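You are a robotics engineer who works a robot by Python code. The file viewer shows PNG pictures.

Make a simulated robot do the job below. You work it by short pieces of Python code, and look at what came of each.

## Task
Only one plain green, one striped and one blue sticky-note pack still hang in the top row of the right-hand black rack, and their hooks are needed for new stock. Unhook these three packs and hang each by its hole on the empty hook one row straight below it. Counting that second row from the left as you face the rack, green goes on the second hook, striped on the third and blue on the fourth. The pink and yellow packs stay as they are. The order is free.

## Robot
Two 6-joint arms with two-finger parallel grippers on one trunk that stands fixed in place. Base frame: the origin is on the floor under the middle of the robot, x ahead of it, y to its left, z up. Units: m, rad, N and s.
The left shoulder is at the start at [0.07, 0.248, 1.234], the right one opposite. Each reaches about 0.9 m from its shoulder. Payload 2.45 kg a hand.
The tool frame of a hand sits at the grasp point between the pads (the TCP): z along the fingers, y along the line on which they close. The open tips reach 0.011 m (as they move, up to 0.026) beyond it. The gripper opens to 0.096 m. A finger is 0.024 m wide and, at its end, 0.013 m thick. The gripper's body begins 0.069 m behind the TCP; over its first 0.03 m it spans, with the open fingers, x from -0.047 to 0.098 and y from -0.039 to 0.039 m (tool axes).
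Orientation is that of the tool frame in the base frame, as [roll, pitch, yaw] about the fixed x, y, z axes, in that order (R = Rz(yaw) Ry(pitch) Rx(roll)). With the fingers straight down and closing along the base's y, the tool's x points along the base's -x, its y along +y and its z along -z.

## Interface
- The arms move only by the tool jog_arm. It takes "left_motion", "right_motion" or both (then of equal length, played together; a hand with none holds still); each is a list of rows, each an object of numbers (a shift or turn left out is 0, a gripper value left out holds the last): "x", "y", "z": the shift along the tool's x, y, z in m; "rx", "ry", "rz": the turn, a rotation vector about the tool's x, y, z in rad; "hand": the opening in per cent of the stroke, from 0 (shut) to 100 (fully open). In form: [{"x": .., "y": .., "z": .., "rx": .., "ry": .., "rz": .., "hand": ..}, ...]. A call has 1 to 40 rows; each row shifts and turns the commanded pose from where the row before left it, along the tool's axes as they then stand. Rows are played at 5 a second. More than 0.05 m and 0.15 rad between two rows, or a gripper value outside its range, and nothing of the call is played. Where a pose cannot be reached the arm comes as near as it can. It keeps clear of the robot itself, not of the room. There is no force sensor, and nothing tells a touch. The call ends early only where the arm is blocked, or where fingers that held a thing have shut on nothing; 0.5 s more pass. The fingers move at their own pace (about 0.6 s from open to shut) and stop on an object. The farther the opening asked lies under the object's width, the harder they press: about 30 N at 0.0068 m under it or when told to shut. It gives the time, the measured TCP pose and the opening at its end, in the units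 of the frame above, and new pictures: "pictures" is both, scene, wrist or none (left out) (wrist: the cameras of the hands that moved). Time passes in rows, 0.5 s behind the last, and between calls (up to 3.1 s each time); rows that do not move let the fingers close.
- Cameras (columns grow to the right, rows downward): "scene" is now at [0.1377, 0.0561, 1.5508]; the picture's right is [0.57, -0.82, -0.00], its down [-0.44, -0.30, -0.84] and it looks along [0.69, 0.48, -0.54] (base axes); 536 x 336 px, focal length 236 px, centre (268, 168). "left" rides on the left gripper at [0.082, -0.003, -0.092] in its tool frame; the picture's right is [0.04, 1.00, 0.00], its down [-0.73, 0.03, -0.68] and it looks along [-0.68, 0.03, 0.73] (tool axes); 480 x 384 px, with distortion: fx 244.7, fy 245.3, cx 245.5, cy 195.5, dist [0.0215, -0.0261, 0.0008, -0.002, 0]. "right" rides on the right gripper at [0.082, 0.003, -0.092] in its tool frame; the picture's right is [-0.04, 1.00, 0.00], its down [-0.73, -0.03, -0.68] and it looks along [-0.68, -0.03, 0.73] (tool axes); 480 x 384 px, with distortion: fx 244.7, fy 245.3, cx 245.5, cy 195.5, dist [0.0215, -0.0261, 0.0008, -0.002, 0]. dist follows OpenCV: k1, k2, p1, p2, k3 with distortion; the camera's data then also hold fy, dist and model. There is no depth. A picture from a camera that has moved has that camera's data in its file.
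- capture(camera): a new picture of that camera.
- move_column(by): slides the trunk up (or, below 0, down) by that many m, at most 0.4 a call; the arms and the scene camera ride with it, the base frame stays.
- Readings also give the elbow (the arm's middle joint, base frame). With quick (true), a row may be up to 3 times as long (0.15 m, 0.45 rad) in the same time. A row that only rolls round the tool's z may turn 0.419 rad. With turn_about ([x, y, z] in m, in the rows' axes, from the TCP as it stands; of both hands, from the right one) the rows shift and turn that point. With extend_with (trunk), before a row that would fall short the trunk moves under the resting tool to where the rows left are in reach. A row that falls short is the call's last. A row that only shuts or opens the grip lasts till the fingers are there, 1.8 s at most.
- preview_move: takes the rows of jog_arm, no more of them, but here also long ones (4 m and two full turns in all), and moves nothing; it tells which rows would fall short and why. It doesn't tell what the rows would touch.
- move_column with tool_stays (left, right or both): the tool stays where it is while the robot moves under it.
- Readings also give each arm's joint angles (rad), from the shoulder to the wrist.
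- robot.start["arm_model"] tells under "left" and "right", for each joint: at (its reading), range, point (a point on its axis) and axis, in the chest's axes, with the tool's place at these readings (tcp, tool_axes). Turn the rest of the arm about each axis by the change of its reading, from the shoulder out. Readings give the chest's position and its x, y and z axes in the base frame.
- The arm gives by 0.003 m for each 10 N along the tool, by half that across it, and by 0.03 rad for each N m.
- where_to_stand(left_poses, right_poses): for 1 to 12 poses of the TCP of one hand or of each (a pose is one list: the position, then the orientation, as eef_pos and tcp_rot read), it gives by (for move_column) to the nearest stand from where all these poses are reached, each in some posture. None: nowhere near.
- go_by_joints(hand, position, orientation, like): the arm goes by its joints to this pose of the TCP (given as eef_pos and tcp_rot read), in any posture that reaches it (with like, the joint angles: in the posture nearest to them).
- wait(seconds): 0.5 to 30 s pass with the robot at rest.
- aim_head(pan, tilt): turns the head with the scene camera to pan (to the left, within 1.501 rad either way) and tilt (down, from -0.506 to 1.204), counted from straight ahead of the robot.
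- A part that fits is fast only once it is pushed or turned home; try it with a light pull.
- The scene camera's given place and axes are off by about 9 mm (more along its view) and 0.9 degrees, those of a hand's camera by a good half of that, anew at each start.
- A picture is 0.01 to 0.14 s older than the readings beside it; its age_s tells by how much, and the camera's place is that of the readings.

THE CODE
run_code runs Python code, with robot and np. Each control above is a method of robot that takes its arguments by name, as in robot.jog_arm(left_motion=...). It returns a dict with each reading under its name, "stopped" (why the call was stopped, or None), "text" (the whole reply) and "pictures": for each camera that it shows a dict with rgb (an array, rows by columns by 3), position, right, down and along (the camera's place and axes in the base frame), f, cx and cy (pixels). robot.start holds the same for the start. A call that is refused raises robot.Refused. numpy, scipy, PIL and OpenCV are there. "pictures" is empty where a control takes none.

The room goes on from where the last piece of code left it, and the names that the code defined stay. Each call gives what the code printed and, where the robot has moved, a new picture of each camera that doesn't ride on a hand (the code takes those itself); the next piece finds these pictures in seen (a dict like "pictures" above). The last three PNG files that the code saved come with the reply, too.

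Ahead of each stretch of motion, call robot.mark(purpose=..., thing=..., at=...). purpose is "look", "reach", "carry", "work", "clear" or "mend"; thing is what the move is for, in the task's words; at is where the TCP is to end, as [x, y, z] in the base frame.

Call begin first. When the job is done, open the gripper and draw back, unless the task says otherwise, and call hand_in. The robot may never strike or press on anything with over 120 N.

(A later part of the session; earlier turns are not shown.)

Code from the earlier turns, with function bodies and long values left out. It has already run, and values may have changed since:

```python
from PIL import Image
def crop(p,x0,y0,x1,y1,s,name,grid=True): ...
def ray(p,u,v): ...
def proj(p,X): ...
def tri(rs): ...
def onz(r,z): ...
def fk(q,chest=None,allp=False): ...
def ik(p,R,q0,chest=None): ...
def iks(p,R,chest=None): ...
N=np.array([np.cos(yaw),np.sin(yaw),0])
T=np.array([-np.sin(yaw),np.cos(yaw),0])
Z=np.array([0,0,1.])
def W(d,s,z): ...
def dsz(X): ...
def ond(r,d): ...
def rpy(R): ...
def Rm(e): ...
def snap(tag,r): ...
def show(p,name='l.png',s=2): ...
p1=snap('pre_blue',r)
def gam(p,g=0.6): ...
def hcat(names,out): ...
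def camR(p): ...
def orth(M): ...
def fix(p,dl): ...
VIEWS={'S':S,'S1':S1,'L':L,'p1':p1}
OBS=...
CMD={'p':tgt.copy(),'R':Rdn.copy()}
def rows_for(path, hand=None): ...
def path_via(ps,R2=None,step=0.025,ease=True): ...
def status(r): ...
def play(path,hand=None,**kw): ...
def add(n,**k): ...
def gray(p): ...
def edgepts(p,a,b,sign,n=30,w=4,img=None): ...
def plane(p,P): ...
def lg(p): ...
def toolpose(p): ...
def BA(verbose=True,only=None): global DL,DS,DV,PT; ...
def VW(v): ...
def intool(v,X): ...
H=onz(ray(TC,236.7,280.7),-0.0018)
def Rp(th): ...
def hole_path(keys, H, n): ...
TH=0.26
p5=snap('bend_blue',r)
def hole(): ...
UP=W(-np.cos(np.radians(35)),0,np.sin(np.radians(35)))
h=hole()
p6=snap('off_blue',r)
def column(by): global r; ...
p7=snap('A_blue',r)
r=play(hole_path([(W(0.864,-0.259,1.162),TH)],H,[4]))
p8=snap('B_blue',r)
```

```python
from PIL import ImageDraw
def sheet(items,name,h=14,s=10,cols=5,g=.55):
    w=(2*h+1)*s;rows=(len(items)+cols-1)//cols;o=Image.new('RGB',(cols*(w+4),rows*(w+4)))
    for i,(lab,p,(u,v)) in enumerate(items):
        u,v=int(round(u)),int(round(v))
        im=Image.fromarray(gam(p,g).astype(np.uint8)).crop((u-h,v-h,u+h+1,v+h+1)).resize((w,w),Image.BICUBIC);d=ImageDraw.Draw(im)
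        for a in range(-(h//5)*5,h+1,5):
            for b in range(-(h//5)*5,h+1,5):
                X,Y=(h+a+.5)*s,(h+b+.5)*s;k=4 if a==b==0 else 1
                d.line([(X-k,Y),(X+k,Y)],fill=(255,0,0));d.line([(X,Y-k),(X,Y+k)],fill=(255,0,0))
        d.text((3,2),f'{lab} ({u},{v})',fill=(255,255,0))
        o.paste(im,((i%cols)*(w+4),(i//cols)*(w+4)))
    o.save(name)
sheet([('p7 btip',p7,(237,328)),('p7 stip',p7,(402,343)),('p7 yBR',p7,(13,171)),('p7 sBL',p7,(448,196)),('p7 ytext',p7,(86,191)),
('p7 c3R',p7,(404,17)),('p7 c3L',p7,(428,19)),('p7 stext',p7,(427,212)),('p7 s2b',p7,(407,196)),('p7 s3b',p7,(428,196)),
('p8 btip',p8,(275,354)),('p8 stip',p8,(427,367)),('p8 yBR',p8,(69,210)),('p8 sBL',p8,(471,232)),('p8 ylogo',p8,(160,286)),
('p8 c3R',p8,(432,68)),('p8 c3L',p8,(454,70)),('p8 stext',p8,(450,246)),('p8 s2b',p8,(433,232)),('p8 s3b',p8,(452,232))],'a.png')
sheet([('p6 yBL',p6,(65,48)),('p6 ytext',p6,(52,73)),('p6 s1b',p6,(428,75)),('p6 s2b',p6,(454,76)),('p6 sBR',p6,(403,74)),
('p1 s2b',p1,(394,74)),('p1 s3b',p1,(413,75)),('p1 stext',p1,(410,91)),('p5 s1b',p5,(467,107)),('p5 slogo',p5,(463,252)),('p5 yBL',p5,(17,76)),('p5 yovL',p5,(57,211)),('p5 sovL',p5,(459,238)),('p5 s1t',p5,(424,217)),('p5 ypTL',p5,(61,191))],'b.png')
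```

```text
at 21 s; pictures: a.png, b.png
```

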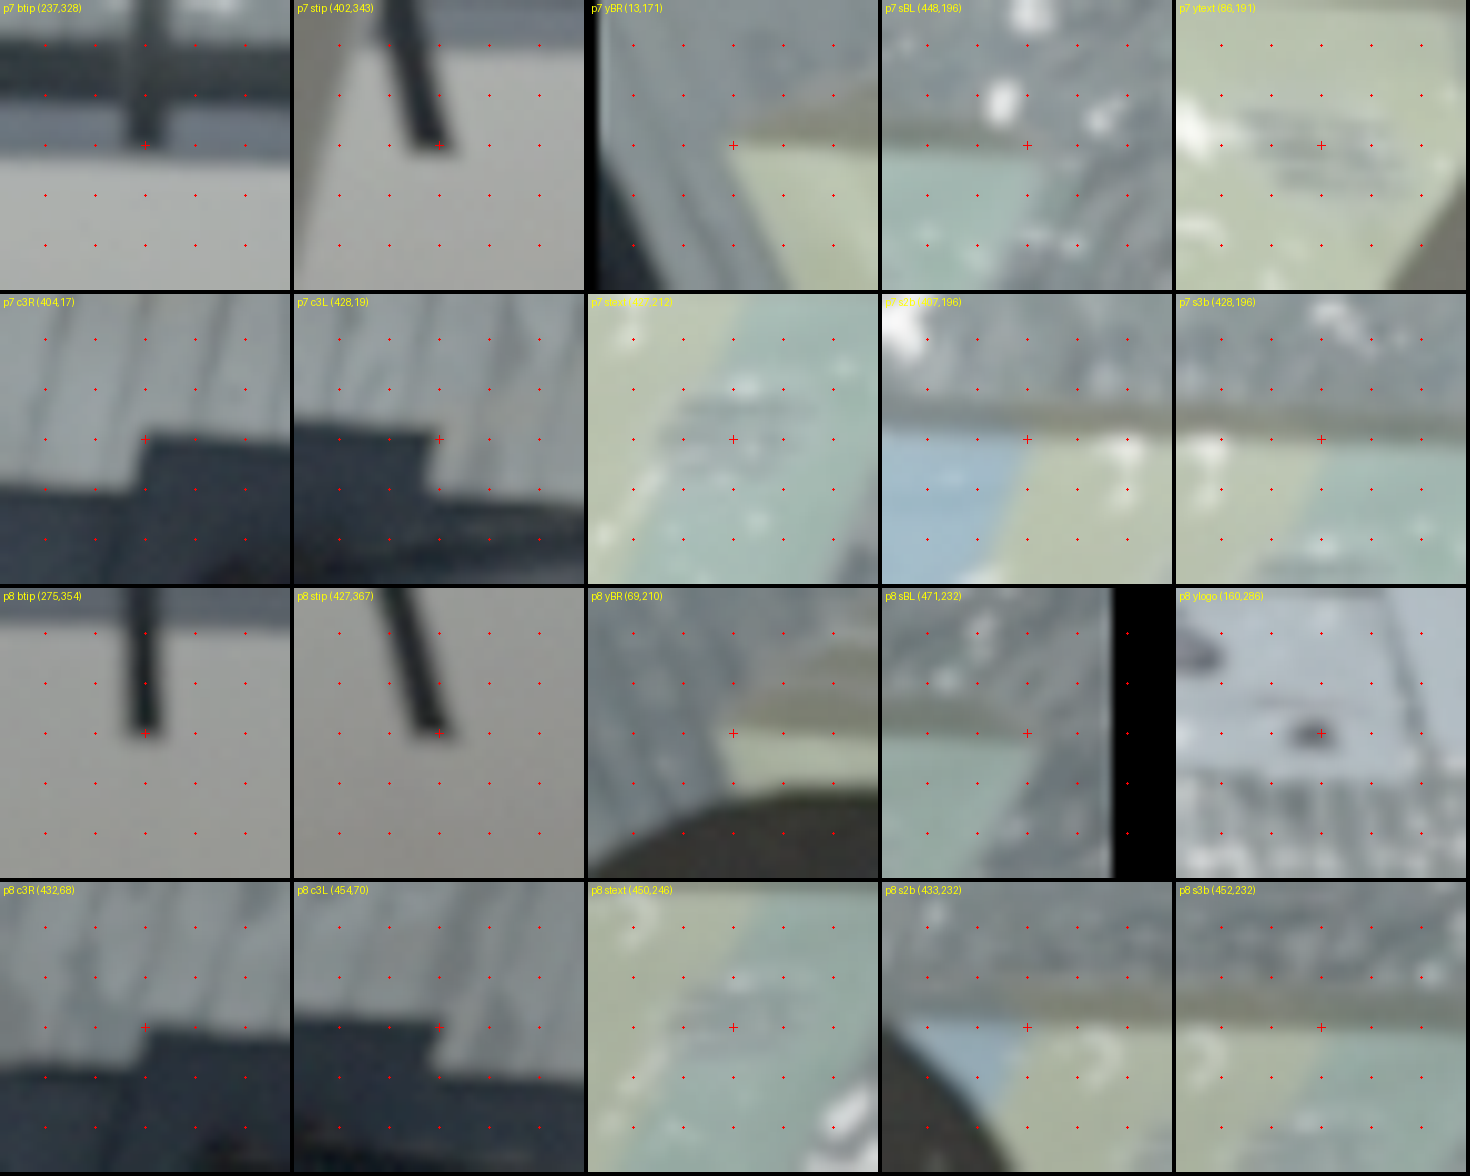

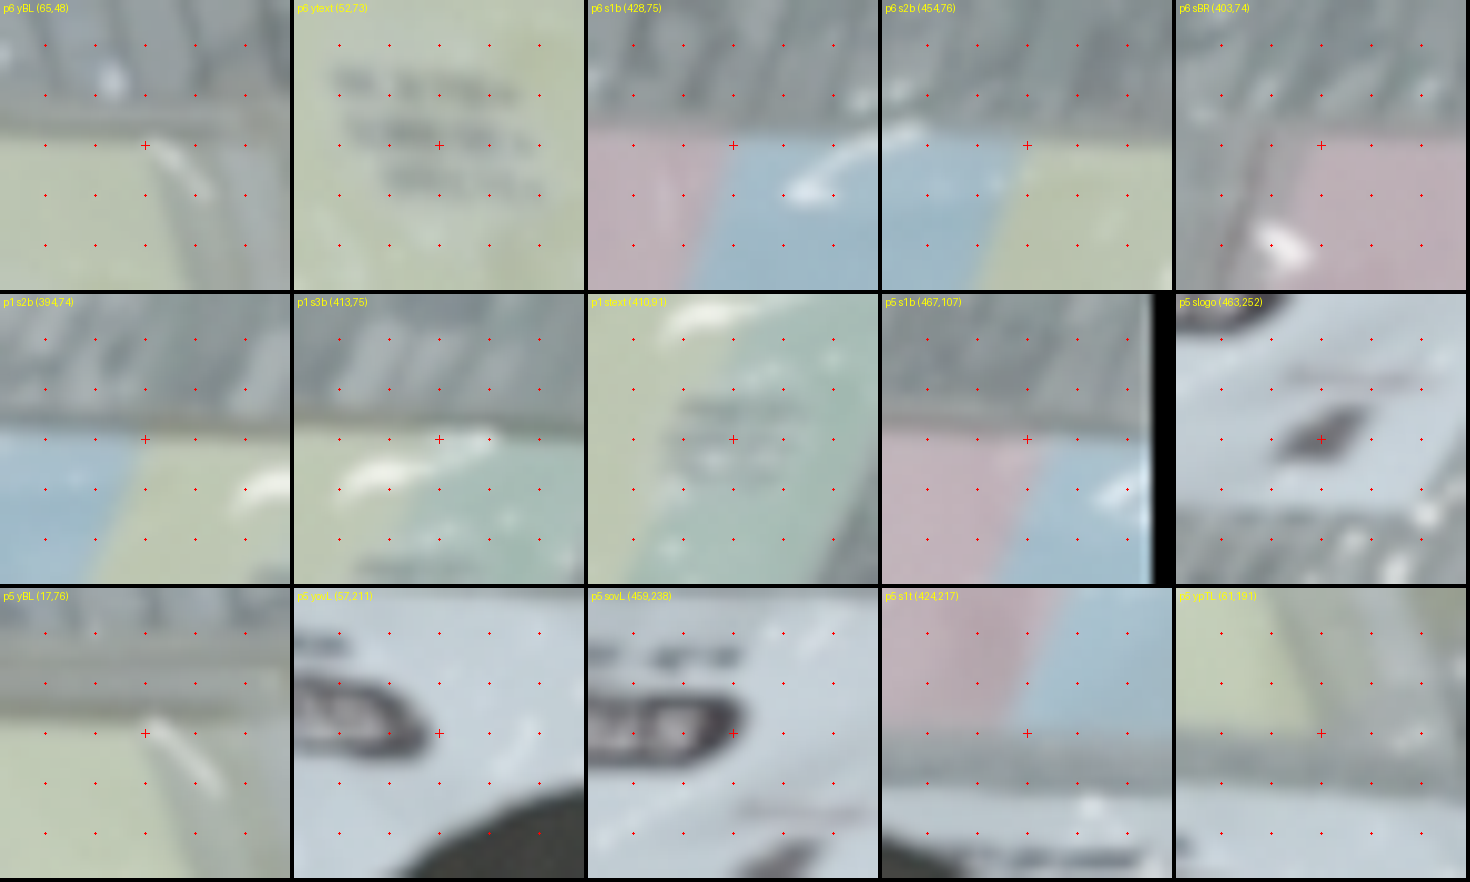

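```python
VIEWS.update(p5=p5,p6=p6,p7=p7,p8=p8)
add('btip',p1=(240.6,190.4),p2=(240.3,253.3),p5=(236.2,316.8),p7=(237,327.9),p8=(275,354.2))
add('stip',p6=(448,261.4),p7=(401.4,343.5),p8=(426.6,367.4));add('sbend',p6=(438.2,236.8),p8=(420,343))
add('yBR',p7=(11.7,170.3),p8=(66.8,209));add('sBL',p7=(450.3,197.3),p8=(472.5,233.2))
add('ytext',p7=(86.3,191.6),p6=(52,72))
add('c3R',p7=(404.2,16),p8=(432.3,67.8));add('c3L',p7=(428.3,18.2),p8=(455,69.4))
add('c4R',p7=(183.7,4.2),p8=(229.5,58.3));add('c4L',p7=(209,5.2),p8=(253,59.2))
add('stext',p1=(410,91),p7=(427,212),p8=(450,246))
add('s2b',p1=(394,72.9),p6=(454,75.3),p7=(407.8,195.4),p8=(433.3,231.3));add('s3b',p1=(413,74.6),p7=(428.7,196.3),p8=(452.7,232.2))
add('ylogo',p8=(159.1,286.2),p6=(101,182.7));add('yBL',p6=(64.7,47.7),p5=(16.8,75.3));add('s1b',p6=(428.1,73.9),p5=(470,106.8));OBS['s1b']['p1']=(375,72.2)
add('slogo',p5=(463.3,251.7),p6=(433.3,205.2));add('yovL',p5=(56.2,211),p6=(88,169.4));add('sovL',p5=(460.4,237),p6=(429.8,191.7));add('s1t',p5=(422,217.2),p6=(395,171.3));add('ypTL',p5=(61,191.3),p6=(94,149.5))
add('yovR',p6=(39,164));add('yhBR',p6=(11.5,149.7));add('ywire',p6=(67.5,177.3));add('ybend',p6=(23.5,206.5));add('swire',p6=(399.7,201.7));add('sTL',p6=(442,212.7));add('s2t',p6=(417.5,171.8));add('s3t',p6=(439.3,172.6))
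add('h4tip',p7=(157.6,15.3),p8=(237.2,103.6));add('h4base',p7=(198.5,23.3),p8=(241,73),S=(279,161))
for k in ('S','L'): OBS['h4tip'].pop(k)
OBS['h4base'].pop('S')
BA()
for v in ('p3','p5','p6','p7','p8'):
    t_,R_=toolpose(fix(VIEWS[v],DV[v]));p=VIEWS[v];print(v,'hole BA',dsz(t_+R_@H),'by tcp',dsz(p['tcp']+p['R']@H))
print('tip in tool p5',intool('p5',PT['btip'])-H)
for n in ['bhBL','bhBR','bTL','bTR','bovL','bovR','blogo']: print(n,intool('p3',PT[n]))
```

```text
DL [ 0.0017 -0.0035  0.0152 -0.0031 -0.0049 -0.0072] [0.0004 0.0008 0.0008 0.0039 0.0031 0.0025]
DS [-0.0021 -0.0096 -0.0081  0.0101  0.0056 -0.0078] [0.0061 0.0074 0.0046 0.0084 0.0067 0.0044]
[ 0.0108  0.0096 -0.0326] cost 58.476078135358534 finger res [-0.6 -0.2 -1.2 -1.4  1.   1.   0.6  0.9  1.4 -0.2  0.6 -0.7 -0.6 -1.2
 -1.2  0.8]
{'L': array([-0.    ,  0.0004, -0.0002, -0.0028,  0.001 ,  0.0002]), 'p1': array([ 0.    , -0.0002,  0.0004, -0.0001, -0.0001,  0.002 ]), 'p2': array([-0.0014,  0.0004, -0.0008,  0.0001,  0.001 ,  0.0006]), 'p3': array([-0.0002, -0.0012, -0.0006,  0.    ,  0.0008, -0.001 ]), 'p5': array([ 0.0005, -0.0005,  0.0002,  0.0009, -0.0003,  0.0011]), 'p6': array([ 0.0005,  0.0004, -0.0007,  0.0009, -0.0025, -0.0004]), 'p7': array([-0.0004,  0.0008,  0.0011, -0.0016,  0.    , -0.0002]), 'p8': array([ 0.0008, -0.    , -0.0001, -0.0005,  0.    , -0.0008])}
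h5base [ 1.0106 -0.4481  1.0402] {'S': [-0.1, 0.1], 'L': [-0.1, 0.1]}
h5tip [ 0.8781 -0.4314  1.0729] {'S': [0.2, -0.1], 'L': [0.1, -0.1]}
h3base [ 0.9803 -0.0807  1.0565] {'S': [0.3, 0.4], 'L': [0.2, 0.1]}
h3tip [ 0.8856 -0.0779  1.0616] {'S': [-0.0, -0.0], 'L': [-0.0, -0.0]}
h4tip [ 0.8916 -0.2626  1.0604] {'p7': [-0.0, 0.0], 'p8': [0.0, -0.0]}
yBL [ 0.9471 -0.3451  1.1714] {'S': [0.2, 0.3], 'L': [-0.6, 0.1], 'p1': [-0.1, 0.2], 'p2': [0.2, -0.1], 'p6': [0.5, -0.0], 'p5': [-0.3, 0.0]}
yBR [ 0.9494 -0.4212  1.169 ] {'S': [-0.2, -0.0], 'L': [0.2, 0.1], 'p1': [-0.2, -0.1], 'p7': [0.1, -0.1], 'p8': [0.0, 0.2]}
ylogo [ 0.9605 -0.3525  1.2809] {'S': [0.2, 0.0], 'L': [-0.1, -0.0], 'p1': [-0.0, 0.3], 'p8': [-0.1, -0.0], 'p6': [0.2, -0.2]}
yTL [ 0.9604 -0.3413  1.2884] {'L': [-0.1, 0.0], 'p1': [0.1, -0.0]}
ytext [ 0.949  -0.3607  1.1873] {'L': [0.1, -0.2], 'p1': [-0.0, -0.3], 'p2': [0.2, 0.1], 'p7': [-0.0, -0.1], 'p6': [-0.3, 0.2]}
ybend [ 0.9084 -0.3831  1.2777] {'L': [0.2, -0.2], 'p1': [-0.1, -0.1], 'p2': [-0.0, -0.3], 'p6': [-0.0, 0.4]}
blogo [ 0.9461 -0.1874  1.284 ] {'S': [-0.3, 0.1], 'L': [-0.1, 0.2], 'p1': [0.2, 0.0], 'p2': [-0.1, -0.1], 'p3': [0.0, 0.1]}
bTL [ 0.9463 -0.1762  1.2919] {'S': [0.1, -0.1], 'L': [-0.0, -0.1], 'p1': [-0.1, 0.1], 'p2': [0.4, 0.0], 'p3': [-0.2, -0.0]}
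bBL [ 0.9406 -0.1802  1.1738] {'S': [0.4, 0.1], 'p1': [-0.1, -0.2], 'p2': [0.3, 0.1], 'p3': [-0.1, -0.0]}
bBR [ 0.9391 -0.2555  1.1723] {'S': [-0.8, -0.1], 'p1': [0.7, -0.3], 'p2': [-0.3, 0.4], 'p3': [-0.1, -0.1]}
sBL [ 0.9434 -0.0317  1.176 ] {'S': [0.3, -0.3], 'p1': [0.2, -0.1], 'p7': [0.1, 0.1], 'p8': [-0.2, -0.0]}
sBR [ 0.9456 -0.1098  1.1775] {'S': [0.0, -0.3], 'L': [0.1, -0.3], 'p1': [-0.1, -0.0]}
slogo [ 0.9485 -0.0395  1.2852] {'S': [0.1, -0.3], 'p1': [0.2, -0.2], 'p2': [0.1, 0.1], 'p5': [0.0, 0.2], 'p6': [-0.2, -0.2]}
sTL [ 0.9489 -0.0274  1.2933] {'S': [-0.2, 0.1], 'p1': [0.0, -0.0], 'p2': [0.2, 0.2], 'p6': [-0.3, -0.1]}
sTR [ 0.9501 -0.1118  1.2947] {'S': [-0.3, 0.2], 'p1': [-0.1, 0.0]}
gTR [0.9541 0.0636 1.2981] {'S1': [-0.0, 0.0], 'p1': [-0.0, 0.0]}
ypTL [ 0.9528 -0.3465  1.2462] {'p1': [0.0, -0.5], 'p2': [0.0, 0.3], 'p5': [0.0, -0.2], 'p6': [-0.0, 0.2]}
yhBR [ 0.9592 -0.4236  1.2506] {'p1': [0.9, 0.5], 'p2': [-0.5, 0.0], 'L': [0.2, 0.6], 'p6': [-0.0, -0.6]}
ywire [ 0.9615 -0.3833  1.2775] {'p1': [0.0, 0.2], 'p2': [-0.1, -0.3], 'L': [-0.1, -0.1], 'p6': [0.1, 0.2]}
yovL [ 0.959  -0.3606  1.2672] {'p1': [0.2, 0.2], 'p2': [-0.0, -0.2], 'p5': [0.1, 0.1], 'p6': [-0.2, -0.1]}
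yovR [ 0.962  -0.4062  1.265 ] {'p1': [-0.2, -0.3], 'p2': [0.3, 0.2], 'p6': [-0.1, -0.1]}
bovL [ 0.9458 -0.1961  1.27  ] {'p1': [0.2, -0.0], 'p2': [-0.0, -0.0], 'p3': [-0.1, 0.0]}
bovR [ 0.945  -0.2403  1.2693] {'p1': [-0.2, 0.1], 'p2': [0.0, -0.1], 'p3': [0.1, 0.1]}
btip [ 0.8913 -0.219   1.2916] {'p1': [-0.3, 0.1], 'p2': [-0.4, 0.5], 'p5': [0.3, -0.4], 'p7': [0.2, 0.1], 'p8': [-0.0, -0.0]}
bhBL [ 0.9467 -0.1755  1.2587] {'p1': [-0.1, 0.3], 'p2': [-0.4, -0.2], 'p3': [0.3, -0.0]}
bhBR [ 0.9442 -0.26    1.2562] {'p1': [0.2, 0.3], 'p2': [-0.2, -0.3], 'p3': [0.0, 0.1]}
bpTL [ 0.945  -0.181   1.2521] {'p1': [-0.3, 0.1], 'p2': [0.2, -0.1]}
btext [ 0.9386 -0.1951  1.1893] {'p1': [0.0, -0.0], 'p2': [-0.0, 0.0]}
bwire [ 0.9478 -0.2186  1.2812] {'p1': [-0.1, 0.0], 'p2': [0.1, -0.0]}
sovL [ 0.9501 -0.047   1.2721] {'p1': [0.4, -0.2], 'p2': [-0.4, 0.1], 'p5': [0.0, 0.2], 'p6': [0.0, -0.2]}
shBL [ 0.9504 -0.0257  1.2597] {'p1': [-0.3, 0.7], 'p2': [0.2, -0.4]}
s1b [ 0.9445 -0.0898  1.1766] {'p1': [-0.0, 0.4], 'p2': [0.1, -0.1], 'p6': [0.2, -0.2], 'p5': [-0.2, 0.1]}
s1t [ 0.9456 -0.0884  1.2524] {'p1': [-0.2, -0.4], 'p2': [-0.2, -0.1], 'p5': [0.1, -0.0], 'p6': [0.1, 0.3]}
s2t [ 0.944  -0.07    1.2513] {'p1': [-0.3, -0.4], 'p2': [-0.0, -0.0], 'p6': [0.2, 0.3]}
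s3t [ 0.9438 -0.0514  1.2511] {'p1': [-0.2, -0.3], 'p2': [0.3, -0.0], 'p6': [-0.2, 0.3]}
swire [ 0.9502 -0.0708  1.2838] {'p1': [0.1, 0.2], 'p2': [-0.4, -0.0], 'p6': [0.3, -0.2]}
bTR [ 0.9439 -0.2608  1.2896] {'p3': [0.0, -0.0], 'p2': [0.1, 0.1], 'p1': [-0.2, -0.1]}
stip [ 0.8818 -0.0703  1.2939] {'p6': [0.2, 0.0], 'p7': [0.0, -0.0], 'p8': [-0.3, -0.0]}
sbend [ 0.9028 -0.0658  1.2879] {'p6': [-0.3, -0.0], 'p8': [0.5, 0.1]}
c3R [ 1.0027 -0.0881  1.0365] {'p7': [-0.1, 0.1], 'p8': [0.1, -0.1]}
c3L [ 1.0018 -0.0669  1.0365] {'p7': [0.1, -0.1], 'p8': [-0.1, 0.1]}
c4R [ 1.0021 -0.2732  1.0378] {'p7': [-0.1, 0.1], 'p8': [0.1, -0.1]}
c4L [ 1.0017 -0.2523  1.0377] {'p7': [-0.0, 0.0], 'p8': [0.0, -0.0]}
stext [ 0.9429 -0.0476  1.1919] {'p1': [-0.1, 0.1], 'p7': [-0.1, 0.0], 'p8': [0.2, -0.1]}
s2b [ 0.9448 -0.0703  1.1763] {'p1': [0.2, 0.3], 'p6': [-0.1, -0.2], 'p7': [-0.1, -0.1], 'p8': [0.1, 0.0]}
s3b [ 0.9444 -0.0511  1.1763] {'p1': [0.2, -0.1], 'p7': [-0.0, 0.1], 'p8': [-0.1, 0.1]}
h4base [ 1.0103 -0.2629  1.0494] {'p7': [0.1, -0.0], 'p8': [-0.1, 0.0]}
p3 hole BA [ 0.9452 -0.2164  1.279 ] by tcp [ 0.9439 -0.2166  1.2795]
p5 hole BA [ 0.9086 -0.2197  1.2813] by tcp [ 0.9066 -0.2195  1.2801]
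p6 hole BA [ 0.8609 -0.2208  1.2964] by tcp [ 0.86   -0.2216  1.2957]
p7 hole BA [ 0.8611 -0.2209  1.1989] by tcp [ 0.8605 -0.2214  1.1991]
p8 hole BA [ 0.8626 -0.2593  1.1616] by tcp [ 0.8612 -0.2592  1.1606]
tip in tool p5 [-0.0056  0.0006 -0.0194]
bhBL [-0.0499  0.0396 -0.0002]
bhBR [-0.0474 -0.0448 -0.0028]
bTL [-0.0831  0.039  -0.0007]
bTR [-0.0808 -0.0456 -0.003 ]
bovL [-0.0612  0.0191 -0.0011]
bovR [-0.0605 -0.0252 -0.0019]
blogo [-0.0753  0.0278 -0.0009]
at 21 s; pictures: none, as the robot has not moved
```

```python
tip=W(0.8916,-0.2624,1.0604)
r=play(hole_path([(W(0.866,-0.2615,1.10),TH),(tip+UP*0.026,TH),(tip+UP*0.008,TH)],H,[3,2,3]))
p9=snap('pre_ins_blue',r);show(p9,'l.png')
VIEWS['p9']=p9
items=[(n,p9,proj(fix(p9,DL),PT[n])[0]) for n in ['c3R','c3L','sBL','s1b','s2b','s3b','yBL','yBR','ytext','stext']]
sheet(items,'a.png');crop(gam(p9),200,260,275,300,14,'b.png')
t_,R_=toolpose(p9);print(dsz(t_+R_@H),dsz(p9['tcp']+p9['R']@H),dsz(hole()))
```

```text
t 23.5 stopped None tcp [ 0.8687 -0.2616  0.9943] cmd [ 0.8687 -0.2612  0.9966] roterr [ 0.005  -0.0032  0.0017] gap 0.0839 chest [0.0045, -0.0011, 1.1362] q [1.998, 0.082, 0.0, 1.278, 1.007, 0.852, -0.634]
[ 0.8851 -0.2617  1.064 ] [ 0.8848 -0.2628  1.0627] [ 0.885  -0.2624  1.065 ]
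at 24 s; pictures: scene, l.png, a.png, b.png
```

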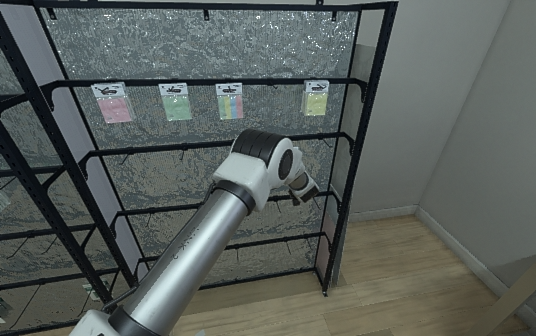

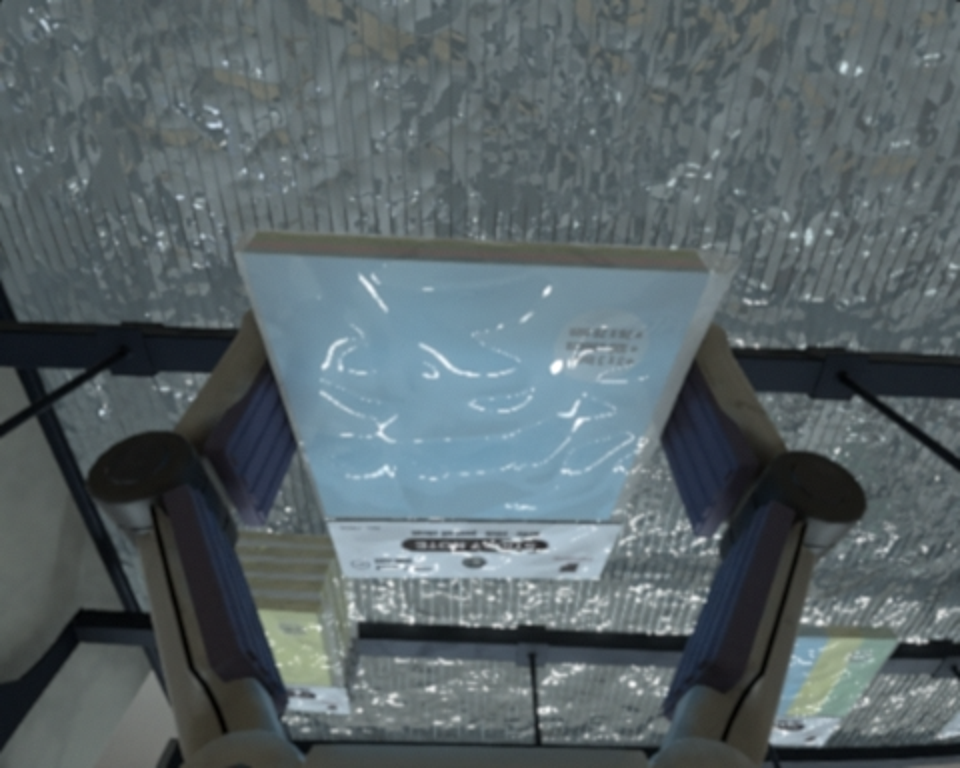

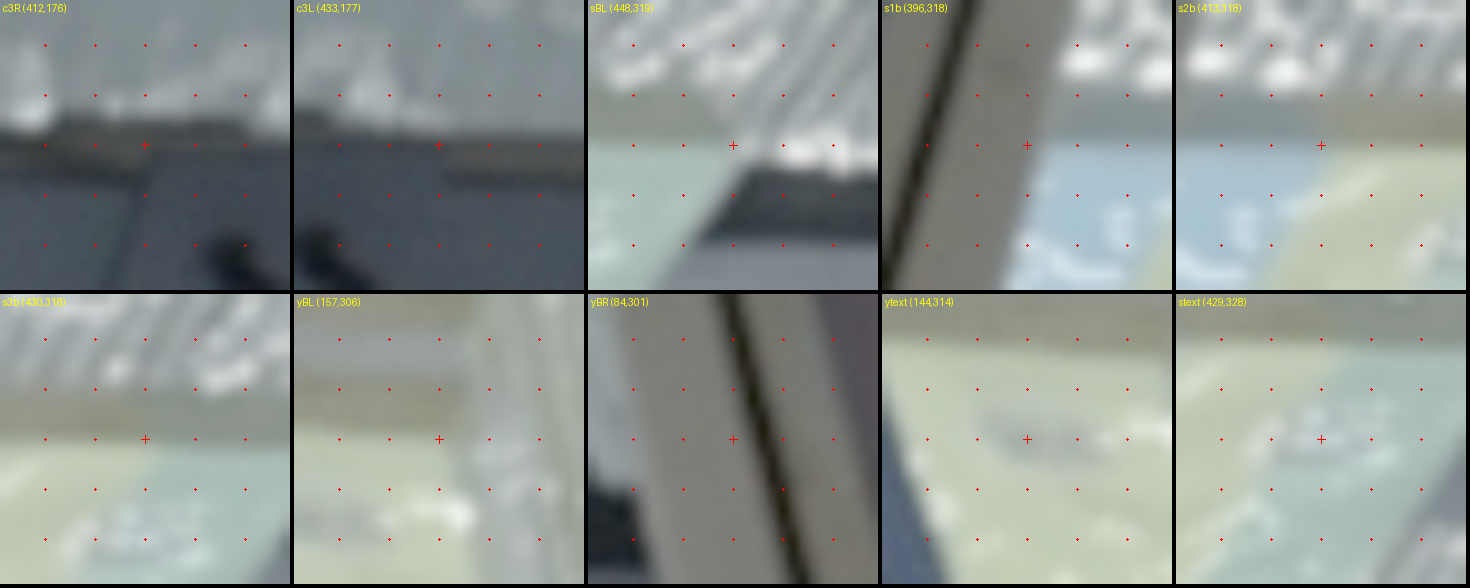

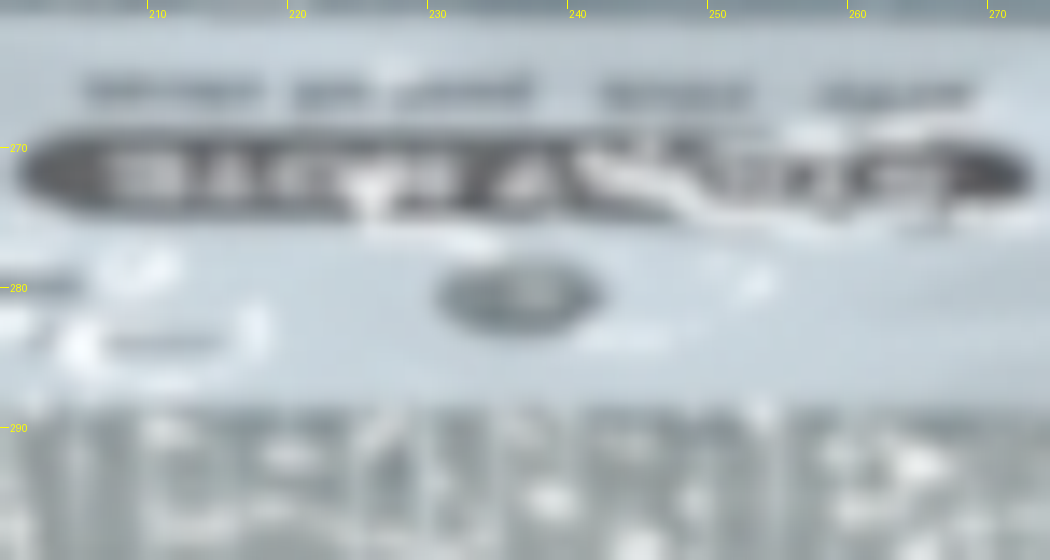

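```python
add('c3R',p9=(412.7,176.2));add('c3L',p9=(434.4,177.5));add('sBL',p9=(449.2,319.3));add('s2b',p9=(414.2,317.9));add('s3b',p9=(431.7,318.6));add('yBL',p9=(157.3,305.4));add('ytext',p9=(145.5,314))
BA(only='hc')
t_,R_=toolpose(fix(p9,DV['p9']));print('hole',dsz(t_+R_@H),'tip-hole',dsz(PT['h4tip']-(t_+R_@H)))
```

```text
DL [ 0.0018 -0.0035  0.0152 -0.0033 -0.0053 -0.0069] [0.0004 0.0008 0.0007 0.0033 0.003  0.0024]
DS [-0.0022 -0.0096 -0.0079  0.0102  0.0057 -0.0079] [0.0061 0.0074 0.0044 0.0084 0.0067 0.0043]
[ 0.0108  0.0096 -0.0326] cost 60.04070984869475 finger res [-0.6 -0.1 -1.2 -1.4  1.   1.1  0.6  0.9  1.4 -0.3  0.6 -0.7 -0.7 -1.2
 -1.2  0.8]
{'L': array([ 0.    ,  0.0004, -0.0002, -0.0027,  0.0014,  0.    ]), 'p1': array([ 0.0001, -0.0002,  0.0004, -0.0001, -0.    ,  0.002 ]), 'p2': array([-0.0014,  0.0004, -0.0008,  0.0001,  0.0012,  0.0008]), 'p3': array([-0.0001, -0.0012, -0.0006,  0.    ,  0.0009, -0.001 ]), 'p5': array([ 0.0005, -0.0006,  0.0003,  0.0006,  0.    ,  0.0013]), 'p6': array([ 0.0006,  0.0004, -0.0007,  0.0009, -0.0022, -0.0004]), 'p7': array([-0.0003,  0.0008,  0.0011, -0.0016,  0.0004, -0.0001]), 'p8': array([ 0.0009,  0.    , -0.0001, -0.0005,  0.0003, -0.0005]), 'p9': array([-0.0002,  0.0001, -0.0001,  0.0003, -0.0019, -0.0004])}
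h5base [ 1.0104 -0.448   1.0404] {'S': [-0.1, 0.1], 'L': [-0.1, 0.1]}
h5tip [ 0.878  -0.4313  1.0731] {'S': [0.2, -0.1], 'L': [0.1, -0.1]}
h3base [ 0.9802 -0.0807  1.0566] {'S': [0.3, 0.3], 'L': [0.2, 0.1]}
h3tip [ 0.8856 -0.0779  1.0618] {'S': [-0.0, -0.0], 'L': [-0.0, -0.0]}
h4tip [ 0.8916 -0.2625  1.0604] {'p7': [-0.0, 0.0], 'p8': [0.0, -0.0]}
c3R [ 1.0021 -0.0884  1.0367] {'p7': [-0.3, 0.0], 'p8': [-0.0, -0.0], 'p9': [0.4, 0.0]}
c3L [ 1.0011 -0.0671  1.0367] {'p7': [0.2, -0.1], 'p8': [-0.0, 0.1], 'p9': [-0.2, -0.0]}
c4R [ 1.0019 -0.273   1.0379] {'p7': [-0.1, 0.1], 'p8': [0.1, -0.1]}
c4L [ 1.0015 -0.2522  1.0377] {'p7': [-0.0, 0.0], 'p8': [0.0, -0.0]}
h4base [ 1.0101 -0.2627  1.0495] {'p7': [0.1, -0.0], 'p8': [-0.1, 0.1]}
hole [ 0.885  -0.2622  1.064 ] tip-hole [ 0.0065 -0.0002 -0.0035]
at 24 s; pictures: none, as the robot has not moved
```

```python
tip=W(0.8916,-0.2626,1.0611)
r=play(hole_path([(tip+UP*0.003,TH),(tip-UP*0.008,TH)],H,[1,3]))
p10=snap('ins_blue',r);show(p10,'l.png');crop(gam(p10),200,260,275,320,12,'b.png')
```

```text
t 24.7 stopped None tcp [ 0.8806 -0.2618  0.9865] cmd [ 0.8818 -0.2614  0.9881] roterr [ 0.001  -0.0052  0.0015] gap 0.0839 chest [0.0047, -0.001, 1.1362] q [1.96, 0.096, 0.0, 1.213, 1.012, 0.833, -0.658]
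at 25 s; pictures: scene, l.png, b.png
```

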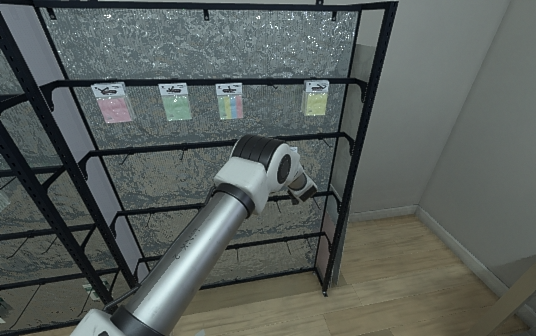

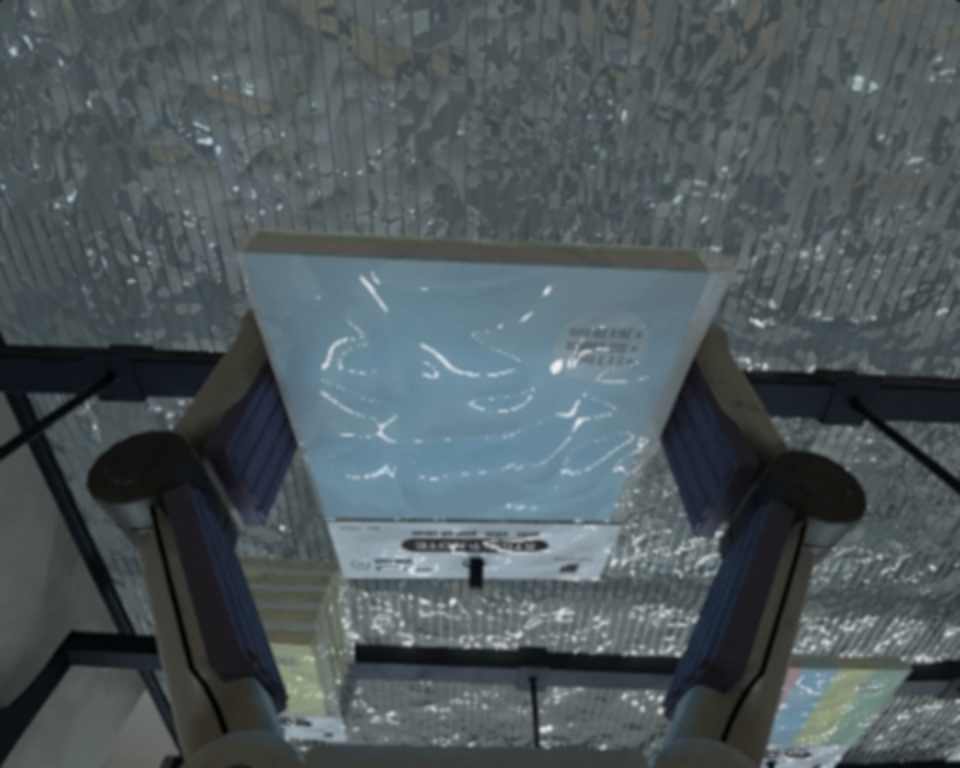

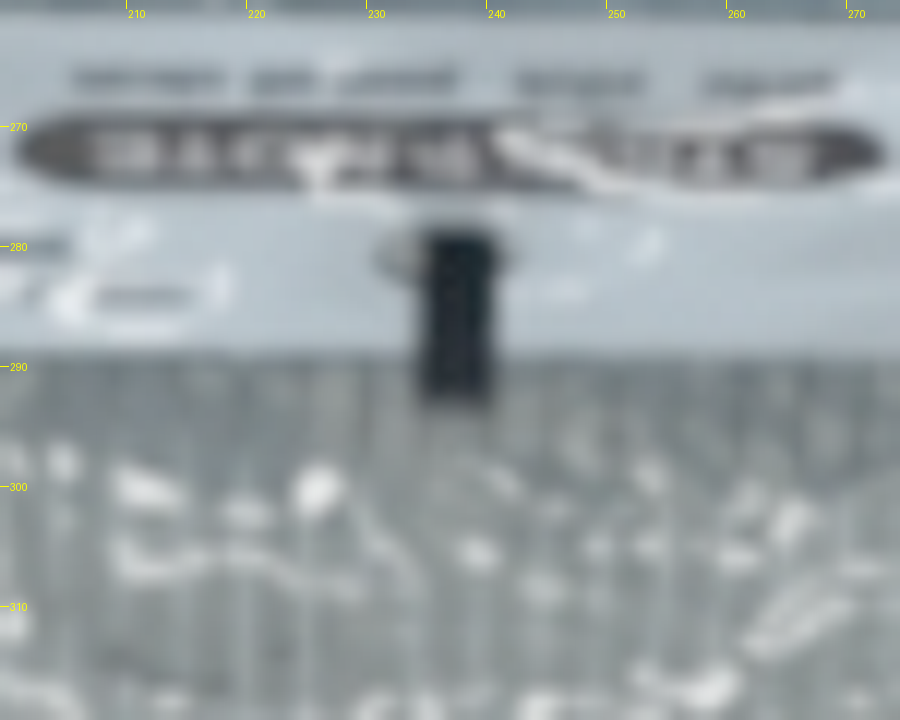

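```python
bend=tip-UP*0.0195+T*0.0005
r=play(hole_path([(bend,TH),(bend+N*0.036,0.02),(bend+N*0.039-Z*0.0016,0.0)],H,[2,6,1]))
p11=snap('on_blue',r);show(p11,'l.png');crop(gam(p11),200,260,275,320,12,'b.png')
```

```text
t 27.1 stopped None tcp [ 0.9484 -0.2606  0.9764] cmd [ 0.9484 -0.2609  0.978 ] roterr [-0.0016 -0.0003 -0.0007] gap 0.0839 chest [0.0047, -0.001, 1.1362] q [1.686, 0.15, 0.0, 0.784, 0.862, 0.901, -0.646]
at 27 s; pictures: scene, l.png, b.png
```

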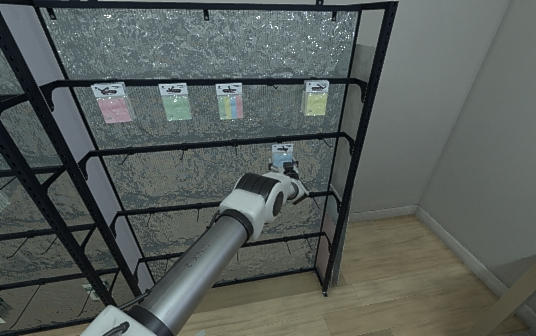

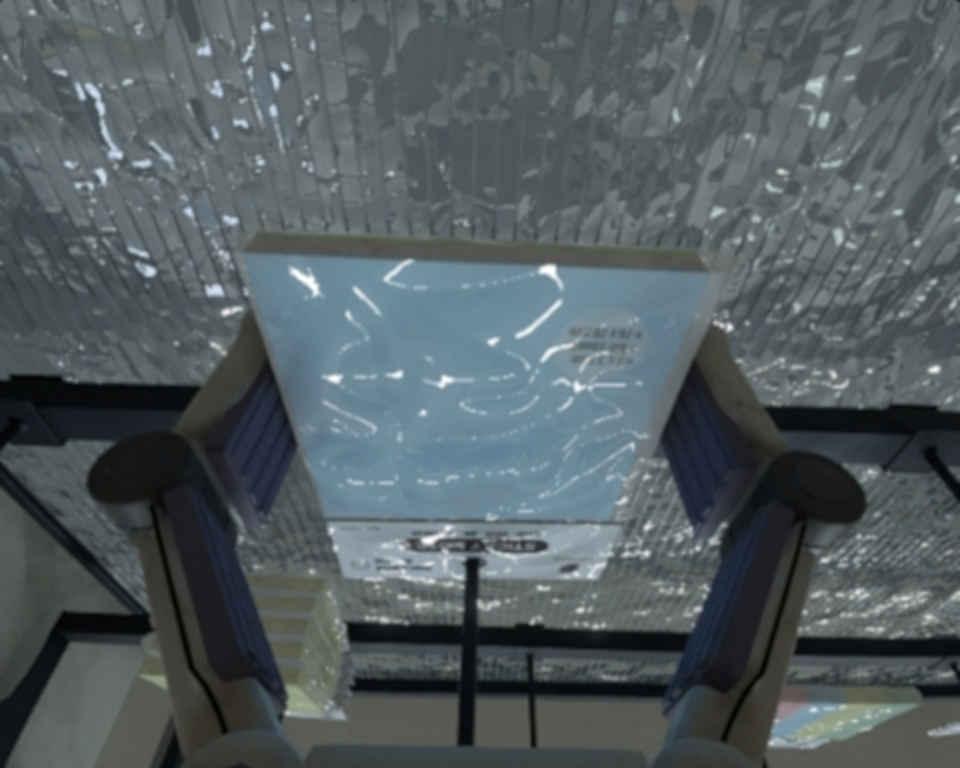

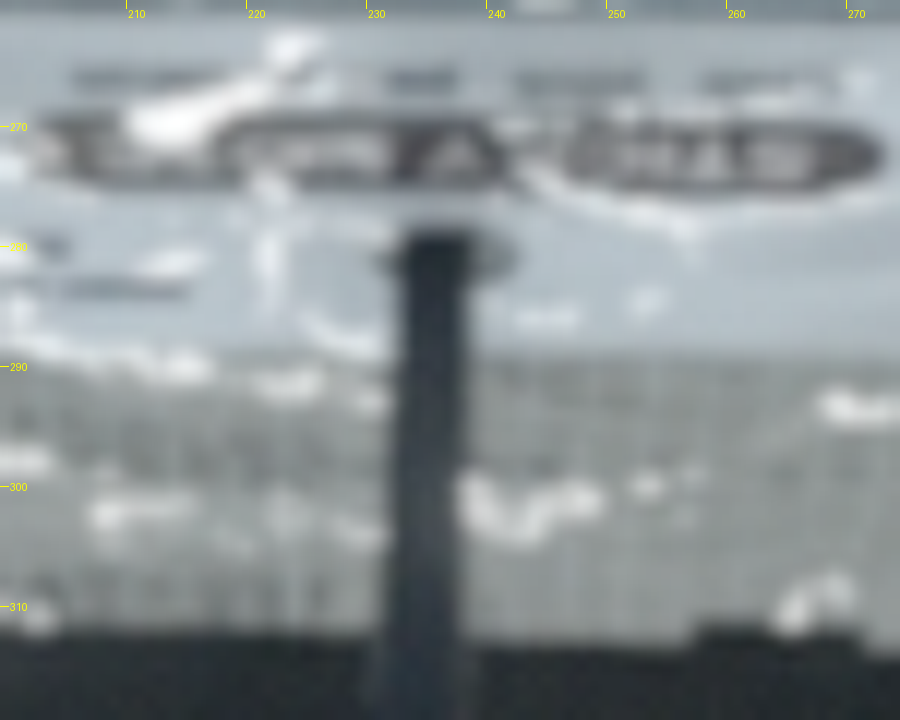

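```python
def bez(ps,n=24):
    from math import comb
    P=np.array([CMD['p']]+list(ps));m=len(P)-1
    return [sum(comb(m,i)*t**i*(1-t)**(m-i)*P[i] for i in range(m+1)) for t in np.arange(1,n+1)/n]
def release_to(end,straight=0.045):
    p0=CMD['p'].copy();a=p0-N*straight;c=a+N*((end-a)@N)
    cur=[(1-t)**2*a+2*t*(1-t)*c+t*t*end for t in np.linspace(0,1,16)]
    return play([(p0,CMD['R'])]+path_via(cur,step=0.03),hand=100)
end=W(0.84,-0.20,1.035)
robot.mark(purpose='clear',thing='blue sticky-note pack',at=end.tolist())
r=release_to(end,0.06)
p12=snap('clear_blue',r);show(p12,'l.png')
```

```text
t 29.5 stopped None tcp [ 0.8395 -0.1986  1.034 ] cmd [ 0.84  -0.2    1.035] roterr [ 0.0024  0.0024 -0.0015] gap 0.0959 chest [0.0039, -0.0009, 1.1361] q [2.093, 0.148, 0.0, 1.59, 0.702, 1.227, -0.368]
at 30 s; pictures: scene, l.png
```

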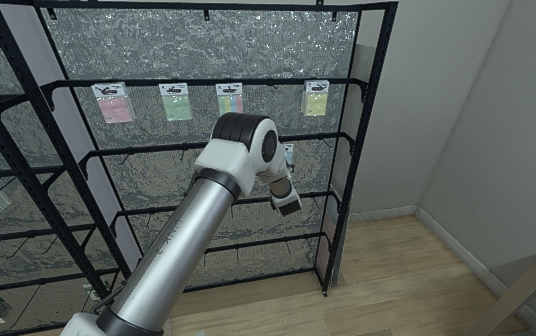

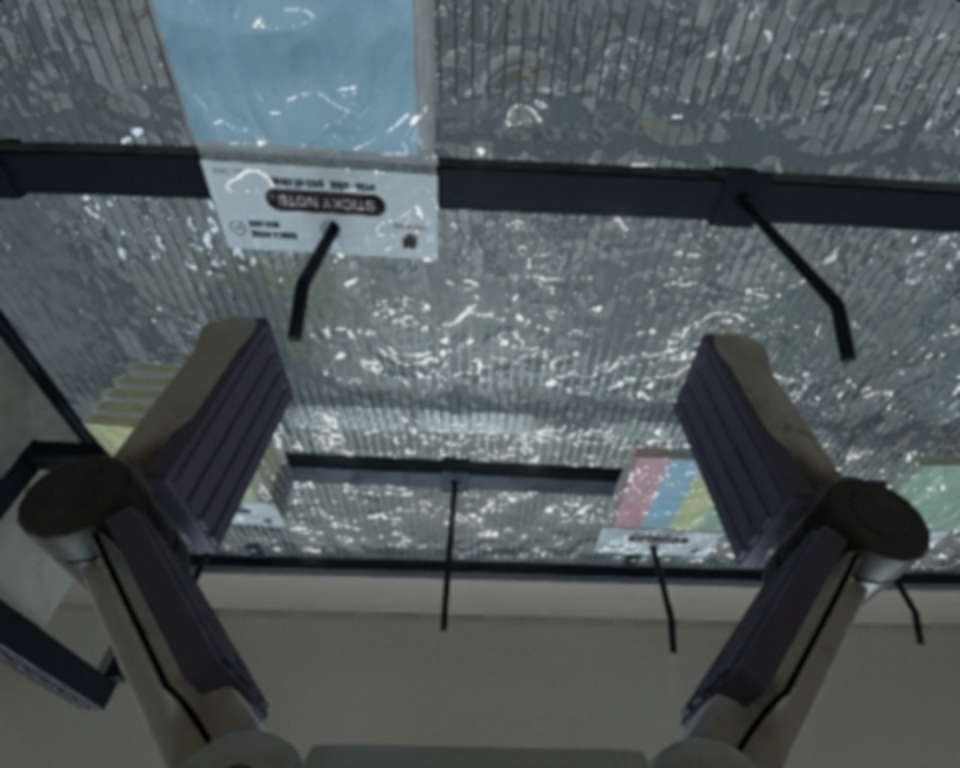

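```python
VIEWS['p12']=p12
items=[('h4tip',p12,(147,169)),('h4bend',p12,(151,143)),('h3tip',p12,(424,179)),('h3bend',p12,(418,152)),('h3base',p12,(371,99)),('c3R',p12,(358,86)),('c3L',p12,(384,87)),('btip',p12,(222,314)),('stip',p12,(337,325)),('sbend',p12,(335,309)),('gtip',p12,(460,321)),('gbend',p12,(457,306)),('s1b',p12,(335,229)),('yBR',p12,(42,211)),('ylogo',p12,(134,260)),('s1t',p12,(320,264)),('s2t',p12,(335,264)),('sTR',p12,(298,276)),('swire',p12,(326,274)),('bbase',p12,(227,241))]
sheet(items,'a.png')
sheet([('sbend',p8,(420,343)),('h3base',p8,(440,84)),('h3base',p9,(421,187)),('h3base',p7,(412,33))],'b.png')
```

```text
at 30 s; pictures: a.png, b.png
```

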